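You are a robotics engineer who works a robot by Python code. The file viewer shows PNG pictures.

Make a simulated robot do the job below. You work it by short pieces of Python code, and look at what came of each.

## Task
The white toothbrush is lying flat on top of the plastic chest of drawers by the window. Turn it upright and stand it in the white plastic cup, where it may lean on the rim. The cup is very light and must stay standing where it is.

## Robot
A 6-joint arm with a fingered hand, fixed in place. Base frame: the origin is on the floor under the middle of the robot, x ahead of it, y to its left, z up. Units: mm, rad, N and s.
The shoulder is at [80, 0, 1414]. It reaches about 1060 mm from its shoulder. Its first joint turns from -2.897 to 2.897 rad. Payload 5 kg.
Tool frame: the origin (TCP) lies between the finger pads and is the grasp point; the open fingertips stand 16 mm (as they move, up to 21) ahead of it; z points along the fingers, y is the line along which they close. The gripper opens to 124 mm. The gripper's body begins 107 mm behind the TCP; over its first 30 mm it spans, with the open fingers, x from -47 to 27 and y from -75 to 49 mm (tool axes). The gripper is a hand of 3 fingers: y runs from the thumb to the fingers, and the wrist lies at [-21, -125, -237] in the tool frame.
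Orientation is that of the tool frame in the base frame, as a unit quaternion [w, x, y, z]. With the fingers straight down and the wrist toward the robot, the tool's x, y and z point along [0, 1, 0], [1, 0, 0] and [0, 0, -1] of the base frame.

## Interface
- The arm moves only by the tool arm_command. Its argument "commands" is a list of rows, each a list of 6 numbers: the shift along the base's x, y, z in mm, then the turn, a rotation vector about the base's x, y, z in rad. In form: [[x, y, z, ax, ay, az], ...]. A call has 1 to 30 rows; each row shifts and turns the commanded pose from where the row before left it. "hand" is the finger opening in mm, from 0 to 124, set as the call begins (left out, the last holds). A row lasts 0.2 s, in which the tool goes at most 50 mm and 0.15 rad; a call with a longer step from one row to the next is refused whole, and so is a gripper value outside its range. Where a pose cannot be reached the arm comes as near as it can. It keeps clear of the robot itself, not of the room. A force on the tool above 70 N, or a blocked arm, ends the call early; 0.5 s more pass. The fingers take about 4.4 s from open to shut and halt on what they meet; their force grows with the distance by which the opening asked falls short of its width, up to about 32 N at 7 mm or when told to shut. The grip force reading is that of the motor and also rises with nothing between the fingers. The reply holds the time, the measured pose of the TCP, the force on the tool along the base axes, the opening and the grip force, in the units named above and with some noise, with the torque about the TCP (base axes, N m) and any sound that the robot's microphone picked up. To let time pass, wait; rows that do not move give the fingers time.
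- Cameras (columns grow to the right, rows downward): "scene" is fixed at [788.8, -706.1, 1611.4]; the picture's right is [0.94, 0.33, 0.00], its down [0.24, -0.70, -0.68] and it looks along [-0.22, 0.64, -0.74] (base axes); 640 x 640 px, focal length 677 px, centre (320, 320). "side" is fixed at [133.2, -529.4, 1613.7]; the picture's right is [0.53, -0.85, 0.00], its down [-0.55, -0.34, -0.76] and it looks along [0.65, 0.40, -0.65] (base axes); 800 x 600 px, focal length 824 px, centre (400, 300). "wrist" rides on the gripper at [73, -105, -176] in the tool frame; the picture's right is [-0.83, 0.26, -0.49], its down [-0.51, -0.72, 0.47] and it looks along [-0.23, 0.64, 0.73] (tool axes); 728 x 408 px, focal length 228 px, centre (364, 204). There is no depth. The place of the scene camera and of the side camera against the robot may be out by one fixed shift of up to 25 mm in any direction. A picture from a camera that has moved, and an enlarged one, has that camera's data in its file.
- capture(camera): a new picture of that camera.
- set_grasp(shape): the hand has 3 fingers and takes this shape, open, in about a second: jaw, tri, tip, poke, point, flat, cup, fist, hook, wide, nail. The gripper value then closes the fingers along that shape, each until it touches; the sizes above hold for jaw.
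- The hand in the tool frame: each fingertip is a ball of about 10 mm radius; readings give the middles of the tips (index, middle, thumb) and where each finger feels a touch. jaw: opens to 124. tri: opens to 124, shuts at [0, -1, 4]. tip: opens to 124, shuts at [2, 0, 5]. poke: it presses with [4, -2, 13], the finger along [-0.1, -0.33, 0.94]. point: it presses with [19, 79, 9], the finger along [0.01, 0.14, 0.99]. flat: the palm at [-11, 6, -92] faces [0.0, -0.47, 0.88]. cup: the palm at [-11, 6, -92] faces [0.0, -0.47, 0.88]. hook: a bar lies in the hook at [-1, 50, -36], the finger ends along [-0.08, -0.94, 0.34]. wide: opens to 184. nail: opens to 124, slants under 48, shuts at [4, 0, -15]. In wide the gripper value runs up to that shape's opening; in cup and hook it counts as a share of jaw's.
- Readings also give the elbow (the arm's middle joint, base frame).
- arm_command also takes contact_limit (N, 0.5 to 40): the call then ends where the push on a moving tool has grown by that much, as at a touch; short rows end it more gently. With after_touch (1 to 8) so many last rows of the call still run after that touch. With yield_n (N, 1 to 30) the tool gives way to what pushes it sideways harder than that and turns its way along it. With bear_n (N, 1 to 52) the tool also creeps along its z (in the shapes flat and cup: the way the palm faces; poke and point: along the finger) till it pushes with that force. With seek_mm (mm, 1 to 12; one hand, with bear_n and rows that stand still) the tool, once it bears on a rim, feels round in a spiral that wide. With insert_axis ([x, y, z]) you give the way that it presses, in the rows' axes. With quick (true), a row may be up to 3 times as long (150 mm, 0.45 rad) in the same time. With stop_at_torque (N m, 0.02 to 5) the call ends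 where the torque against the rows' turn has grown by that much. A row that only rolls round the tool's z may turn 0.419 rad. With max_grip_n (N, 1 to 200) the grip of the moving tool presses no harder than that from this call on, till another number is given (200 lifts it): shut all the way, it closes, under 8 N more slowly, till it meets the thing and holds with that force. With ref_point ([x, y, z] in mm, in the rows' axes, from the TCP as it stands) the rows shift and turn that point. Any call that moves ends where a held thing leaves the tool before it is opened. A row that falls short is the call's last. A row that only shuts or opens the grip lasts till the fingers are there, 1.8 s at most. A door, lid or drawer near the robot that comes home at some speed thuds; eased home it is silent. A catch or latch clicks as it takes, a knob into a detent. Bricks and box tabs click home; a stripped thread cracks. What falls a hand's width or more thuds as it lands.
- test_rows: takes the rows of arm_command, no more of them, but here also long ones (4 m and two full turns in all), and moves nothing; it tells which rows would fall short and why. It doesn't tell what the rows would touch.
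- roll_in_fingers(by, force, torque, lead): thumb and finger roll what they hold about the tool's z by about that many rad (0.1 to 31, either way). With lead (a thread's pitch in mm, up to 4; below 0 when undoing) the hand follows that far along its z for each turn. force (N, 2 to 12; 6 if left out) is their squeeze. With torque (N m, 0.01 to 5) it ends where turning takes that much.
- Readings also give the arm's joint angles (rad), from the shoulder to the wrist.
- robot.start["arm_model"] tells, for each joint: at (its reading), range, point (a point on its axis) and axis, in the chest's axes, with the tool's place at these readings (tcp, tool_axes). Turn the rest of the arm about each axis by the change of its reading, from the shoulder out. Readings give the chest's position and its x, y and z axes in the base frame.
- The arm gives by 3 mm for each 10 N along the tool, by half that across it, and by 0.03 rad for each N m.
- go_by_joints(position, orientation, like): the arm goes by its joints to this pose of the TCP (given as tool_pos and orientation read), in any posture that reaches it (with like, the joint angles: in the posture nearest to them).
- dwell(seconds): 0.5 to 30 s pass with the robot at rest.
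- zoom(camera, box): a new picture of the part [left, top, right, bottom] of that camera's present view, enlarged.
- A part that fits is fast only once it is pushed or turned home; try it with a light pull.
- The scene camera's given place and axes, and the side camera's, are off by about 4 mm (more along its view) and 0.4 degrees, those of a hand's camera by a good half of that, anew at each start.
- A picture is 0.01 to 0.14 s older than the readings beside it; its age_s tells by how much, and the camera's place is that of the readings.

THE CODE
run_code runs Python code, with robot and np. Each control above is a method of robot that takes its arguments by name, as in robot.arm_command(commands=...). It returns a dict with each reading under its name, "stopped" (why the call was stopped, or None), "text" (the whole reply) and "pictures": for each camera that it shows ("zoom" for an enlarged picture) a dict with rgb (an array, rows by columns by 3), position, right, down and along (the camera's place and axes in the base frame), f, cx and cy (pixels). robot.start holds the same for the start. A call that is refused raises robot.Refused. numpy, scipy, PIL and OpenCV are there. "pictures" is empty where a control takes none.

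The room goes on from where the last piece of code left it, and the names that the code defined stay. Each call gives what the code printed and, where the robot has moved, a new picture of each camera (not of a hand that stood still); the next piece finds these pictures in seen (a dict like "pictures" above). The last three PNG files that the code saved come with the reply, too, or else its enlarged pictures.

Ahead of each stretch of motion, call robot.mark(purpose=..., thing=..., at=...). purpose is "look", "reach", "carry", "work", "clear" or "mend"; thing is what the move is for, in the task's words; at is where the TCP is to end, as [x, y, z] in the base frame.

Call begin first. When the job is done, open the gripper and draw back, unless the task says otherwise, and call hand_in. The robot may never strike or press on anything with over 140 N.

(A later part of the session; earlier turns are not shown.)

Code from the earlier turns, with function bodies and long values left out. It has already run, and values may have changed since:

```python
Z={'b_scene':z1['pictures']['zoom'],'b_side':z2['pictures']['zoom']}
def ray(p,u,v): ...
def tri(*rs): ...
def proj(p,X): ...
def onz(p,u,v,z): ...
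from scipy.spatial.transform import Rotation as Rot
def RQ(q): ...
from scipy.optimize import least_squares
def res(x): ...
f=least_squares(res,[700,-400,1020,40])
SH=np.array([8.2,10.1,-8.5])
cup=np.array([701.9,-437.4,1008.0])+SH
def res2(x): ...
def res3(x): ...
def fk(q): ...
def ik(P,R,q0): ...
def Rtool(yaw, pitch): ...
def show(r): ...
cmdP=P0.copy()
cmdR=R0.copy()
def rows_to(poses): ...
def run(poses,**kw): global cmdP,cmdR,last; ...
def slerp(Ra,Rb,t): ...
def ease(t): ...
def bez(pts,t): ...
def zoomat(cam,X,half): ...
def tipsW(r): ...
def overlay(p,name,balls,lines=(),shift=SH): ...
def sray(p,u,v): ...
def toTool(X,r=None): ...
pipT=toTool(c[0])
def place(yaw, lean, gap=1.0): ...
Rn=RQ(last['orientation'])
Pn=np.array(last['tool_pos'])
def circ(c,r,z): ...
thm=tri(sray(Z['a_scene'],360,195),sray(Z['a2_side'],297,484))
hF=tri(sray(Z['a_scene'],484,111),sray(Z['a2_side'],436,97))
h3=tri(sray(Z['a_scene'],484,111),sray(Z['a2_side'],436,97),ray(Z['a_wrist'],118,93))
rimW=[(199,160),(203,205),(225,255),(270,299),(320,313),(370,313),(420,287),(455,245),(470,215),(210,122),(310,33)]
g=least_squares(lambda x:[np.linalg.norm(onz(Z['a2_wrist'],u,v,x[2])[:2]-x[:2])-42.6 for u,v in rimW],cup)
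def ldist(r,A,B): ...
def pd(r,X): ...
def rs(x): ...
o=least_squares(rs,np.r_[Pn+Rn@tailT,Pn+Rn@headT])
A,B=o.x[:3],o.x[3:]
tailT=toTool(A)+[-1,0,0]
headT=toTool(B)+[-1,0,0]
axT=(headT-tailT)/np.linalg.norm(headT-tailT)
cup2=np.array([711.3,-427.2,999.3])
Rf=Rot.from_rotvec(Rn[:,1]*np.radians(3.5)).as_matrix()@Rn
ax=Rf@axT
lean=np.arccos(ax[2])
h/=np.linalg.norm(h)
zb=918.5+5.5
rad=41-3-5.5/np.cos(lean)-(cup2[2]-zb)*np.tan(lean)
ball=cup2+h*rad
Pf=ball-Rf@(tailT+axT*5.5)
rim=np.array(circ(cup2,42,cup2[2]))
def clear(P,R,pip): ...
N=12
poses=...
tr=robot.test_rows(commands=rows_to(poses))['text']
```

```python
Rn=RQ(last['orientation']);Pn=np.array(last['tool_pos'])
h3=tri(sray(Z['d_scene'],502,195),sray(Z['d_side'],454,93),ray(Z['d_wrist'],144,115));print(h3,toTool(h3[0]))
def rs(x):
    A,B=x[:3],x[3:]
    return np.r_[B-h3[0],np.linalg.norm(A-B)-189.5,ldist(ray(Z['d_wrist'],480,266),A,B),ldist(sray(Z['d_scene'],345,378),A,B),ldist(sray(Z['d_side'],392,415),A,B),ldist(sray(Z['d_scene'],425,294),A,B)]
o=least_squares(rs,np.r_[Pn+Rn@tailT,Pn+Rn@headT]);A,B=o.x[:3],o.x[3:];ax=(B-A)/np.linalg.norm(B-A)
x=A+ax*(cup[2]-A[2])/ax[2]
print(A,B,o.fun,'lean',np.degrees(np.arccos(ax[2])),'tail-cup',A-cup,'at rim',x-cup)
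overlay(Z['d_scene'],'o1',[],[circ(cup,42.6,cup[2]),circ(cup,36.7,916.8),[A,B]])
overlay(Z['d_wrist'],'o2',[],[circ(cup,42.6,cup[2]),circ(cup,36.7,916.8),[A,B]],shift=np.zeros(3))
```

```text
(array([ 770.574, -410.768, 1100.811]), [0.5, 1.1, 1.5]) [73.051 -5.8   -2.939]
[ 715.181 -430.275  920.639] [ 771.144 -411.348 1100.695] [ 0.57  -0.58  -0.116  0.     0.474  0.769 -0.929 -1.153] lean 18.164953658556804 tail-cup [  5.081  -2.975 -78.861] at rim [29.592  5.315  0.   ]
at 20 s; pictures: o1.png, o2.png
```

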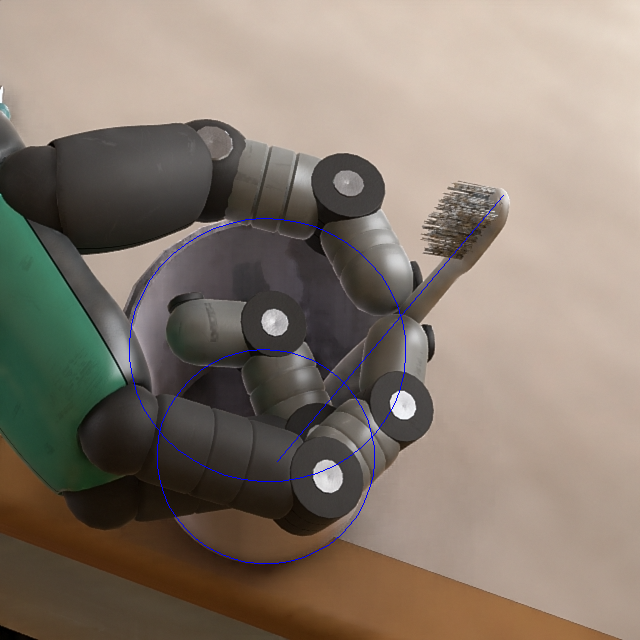

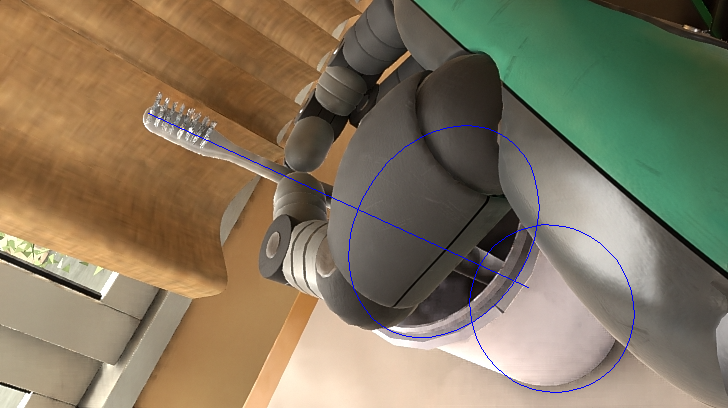

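```python
robot.mark(purpose='clear',thing='white toothbrush',at=[float(v) for v in cmdP])
run([(cmdP,cmdR)]*3,hand=22)
Z['r_scene']=zoomat('scene',cup+[15,5,15],105)
Z['r_side']=zoomat('side',cup+[30,10,55],80)
```

```text
time_s: 21.6
tool_pos: [761.4, -417.9, 1026.3]
orientation: [-0.15, 0.757, 0.146, 0.619]
ft_force: [-1.2, 0.0, -0.5]
mean force: [0.07, 0.02, 0.77]
moment: [-0.02, 0.02, -0.01]
width: 22.9
gripper_force: 0.1
shape: nail
fingertips: [[4.6, 20.7, -14.3], [-13.0, -3.9, -56.8], [2.7, -22.6, -16.4]]
joint angles: [0.768, 0.422, 0.0, 1.255, 1.084, -0.609, 0.387]
elbow: [227.9, -144.5, 1053.4]
joints allow a turn about the tool's z of: [2.094, 0.0]
chest position: [-0.1, 1.1, 1418.1]
chest axes: [[1.0, -0.0004, 0.0], [0.0004, 1.0, 0.0], [0.0, 0.0, 1.0]]
at 22 s; pictures: scene, wrist, side, 069_zoom.png, 071_zoom.png
```

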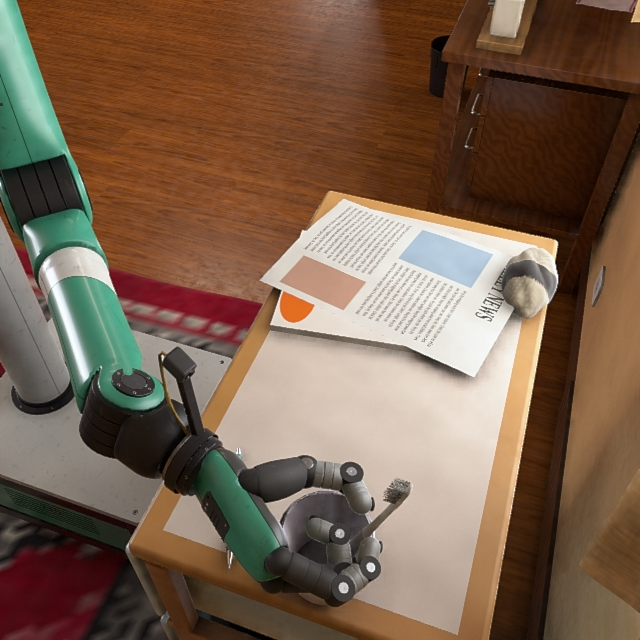

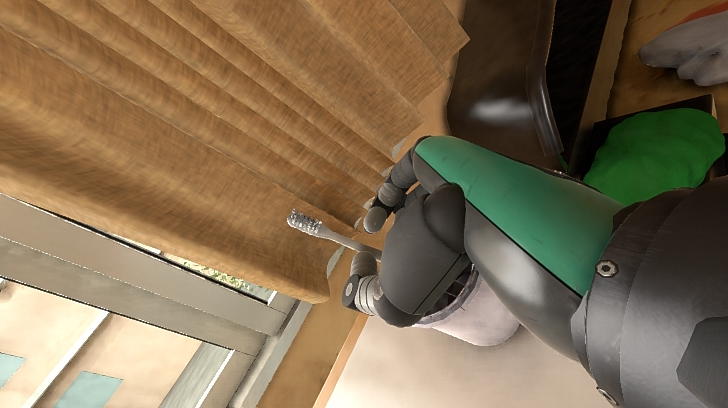

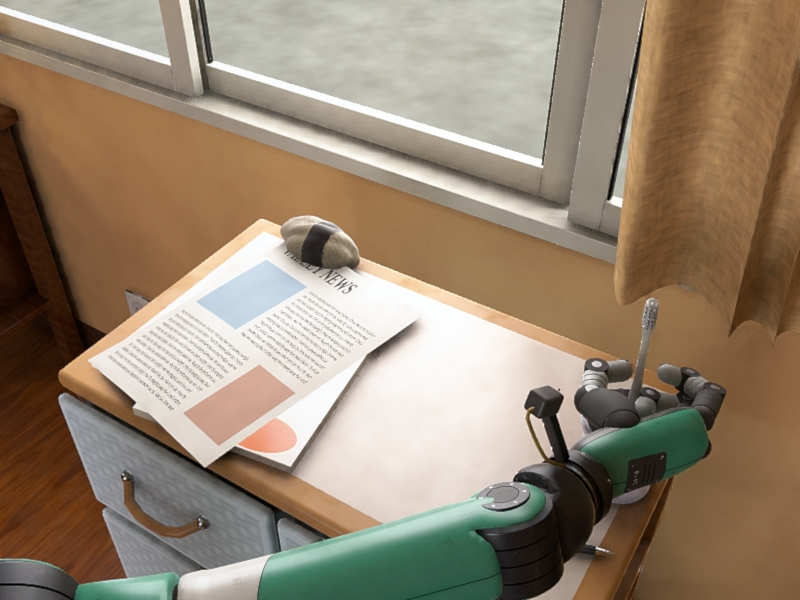

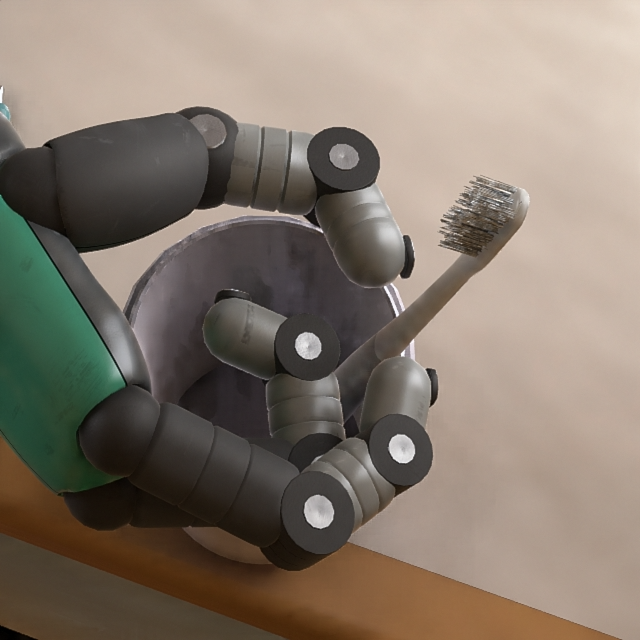

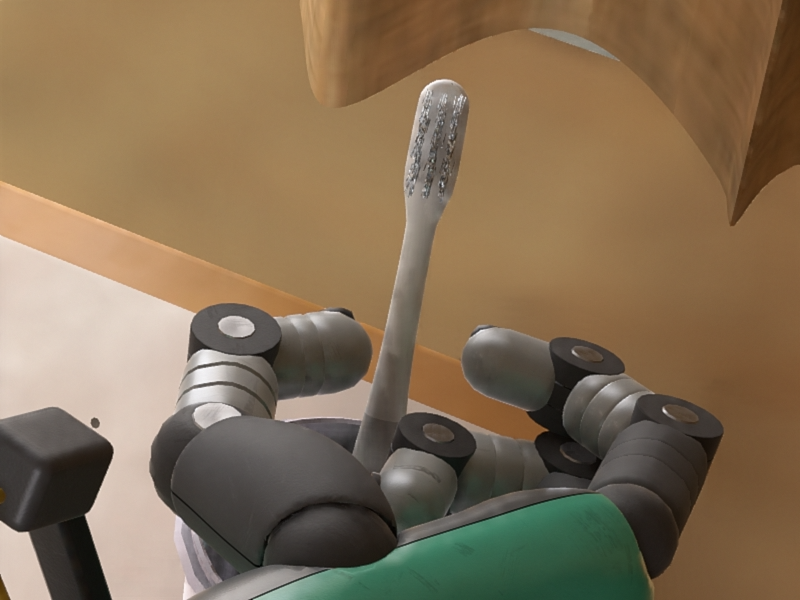

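```python
hb=np.r_[cmdR[:2,2],0];hb/=np.linalg.norm(hb)
Pe=cmdP-hb*115+[0,0,125]
N=11
poses=[(bez([cmdP,cmdP-hb*40+[0,0,65],Pe],ease(i/N)),cmdR) for i in range(1,N+1)]
tr=robot.test_rows(commands=rows_to(poses))['text'];print(tr)
if 'every row is in reach' in tr:
    robot.mark(purpose='clear',thing='white toothbrush',at=[float(v) for v in Pe])
    run(poses,hand=70)
    Z['e_scene']=zoomat('scene',cup+[15,5,5],90)
    Z['e_side']=zoomat('side',cup+[15,5,10],120)
    Z['e_wrist']=zoomat('wrist',cup+[20,5,15],100)
```

```text
every row is in reach
fingertips at the last pose, as now bent (base frame): [[655.0, -491.0, 1159.0], [603.0, -486.0, 1150.0], [634.0, -453.0, 1159.0]]
time_s: 24.2
tool_pos: [658.4, -466.1, 1152.9]
orientation: [-0.15, 0.757, 0.146, 0.619]
ft_force: [0.0, 0.0, 0.5]
moment: [0.02, -0.01, 0.03]
width: 71.2
gripper_force: 0.0
shape: nail
fingertips: [[-0.8, 44.6, 3.9], [-13.0, -3.9, -56.8], [0.3, -46.0, 2.8]]
joint angles: [0.963, 0.407, 0.0, 1.632, 0.934, -0.962, 0.674]
elbow: [194.0, -165.3, 1048.4]
joints allow a turn about the tool's z of: [2.094, -1.745]
chest position: [-0.1, 1.1, 1418.1]
chest axes: [[1.0, -0.0004, 0.0], [0.0004, 1.0, 0.0001], [0.0, -0.0001, 1.0]]
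at 24 s; pictures: scene, wrist, side, 076_zoom.png, 078_zoom.png, 080_zoom.png
```

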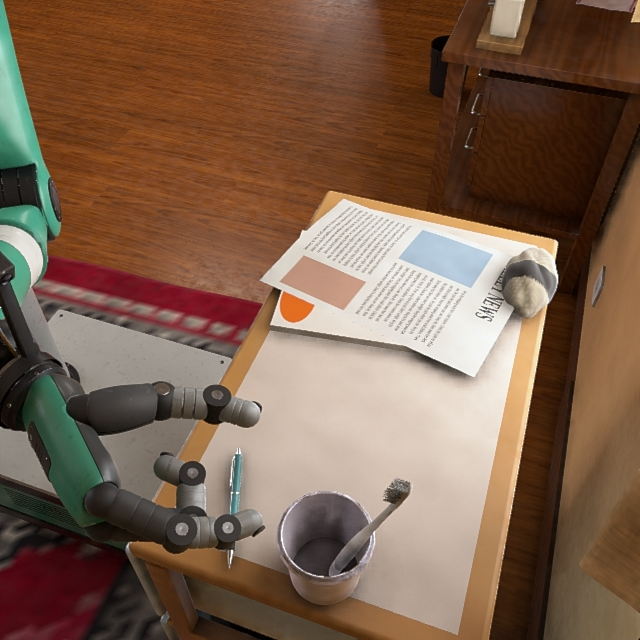

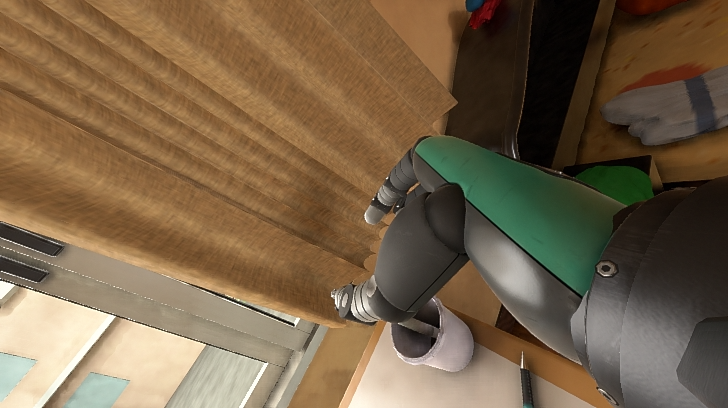

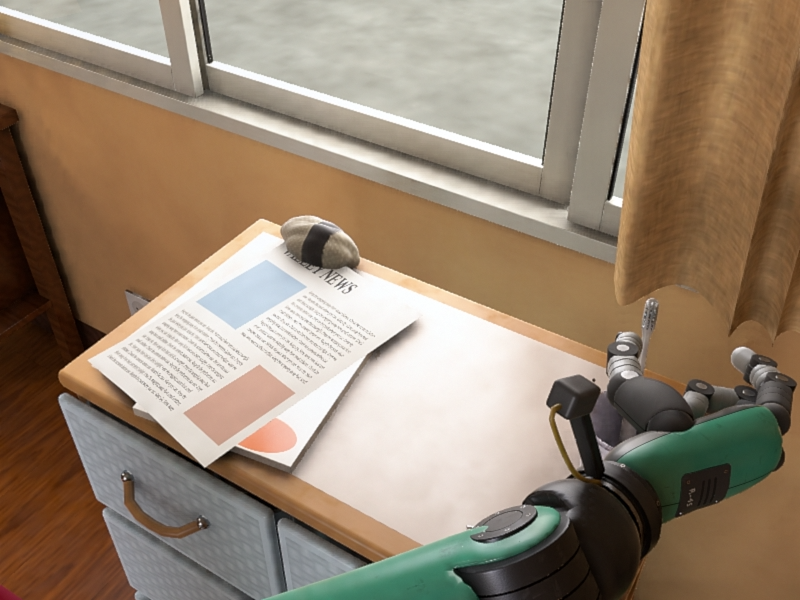

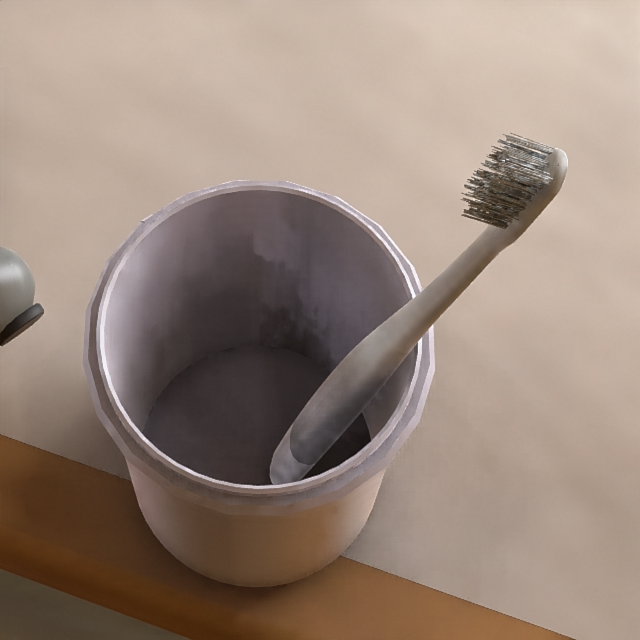

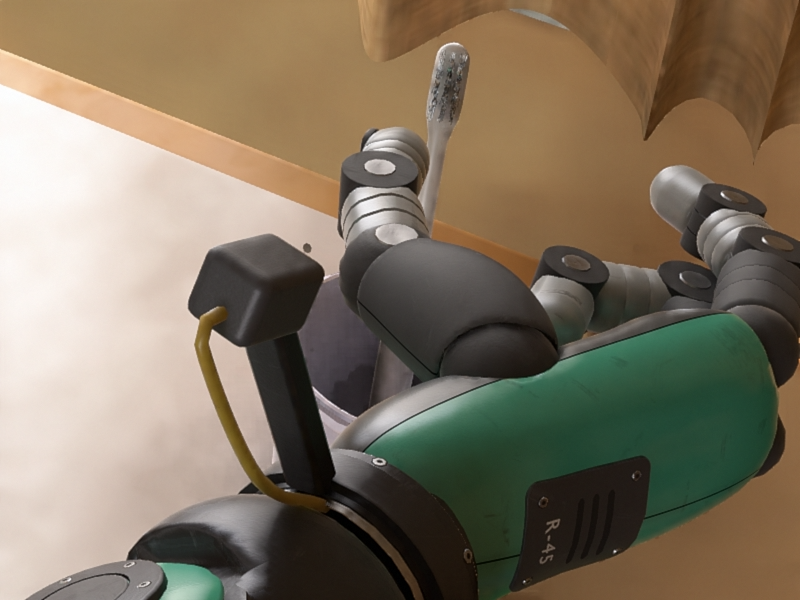

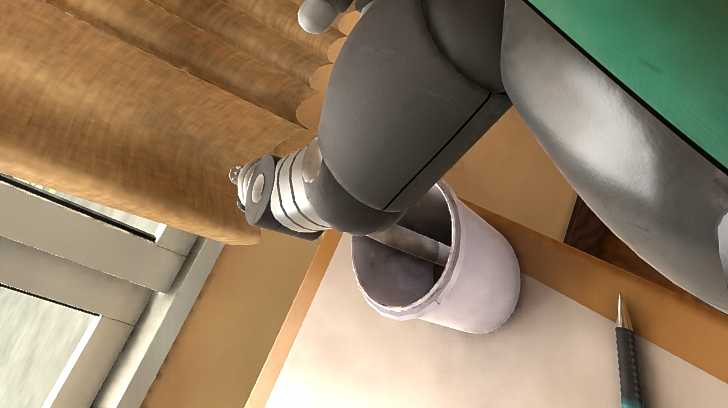

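```python
H1=tri(sray(Z['r_scene'],523,191),sray(Z['r_side'],446,85));H2=tri(sray(Z['e_scene'],560,152),sray(Z['e_side'],454,47))
Tl=onz(Z['e_scene'],288,470,924+8.5)+SH;a=H2[0]-Tl
print(H1,H2,Tl,'len',np.linalg.norm(a),'lean',np.degrees(np.arccos(a[2]/np.linalg.norm(a))))
rimE=[(97,335),(112,275),(145,227),(200,192),(258,184),(325,196),(380,234),(421,340),(375,447),(315,481),(260,489),(195,477),(140,440)]
g=least_squares(lambda x:[np.linalg.norm(onz(Z['e_scene'],u,v,1008.05)[:2]-x[:2])-x[2] for u,v in rimE],[702,-437,42]);print('cup shift',g.x[:2]-f.x[:2],g.x[2])
```

```text
(array([ 775.6  , -407.366, 1097.683]), [0.8, 0.8]) (array([ 775.548, -407.288, 1097.485]), [0.8, 0.8]) [ 719.682 -430.885  924.   ] len 183.77918030901543 lean 19.26822814928402
cup shift [-0.785  0.117] 42.713671101457834
at 24 s; pictures: none, as the robot has not moved
```

Request:
hand_in()

```text
Handed in.
```

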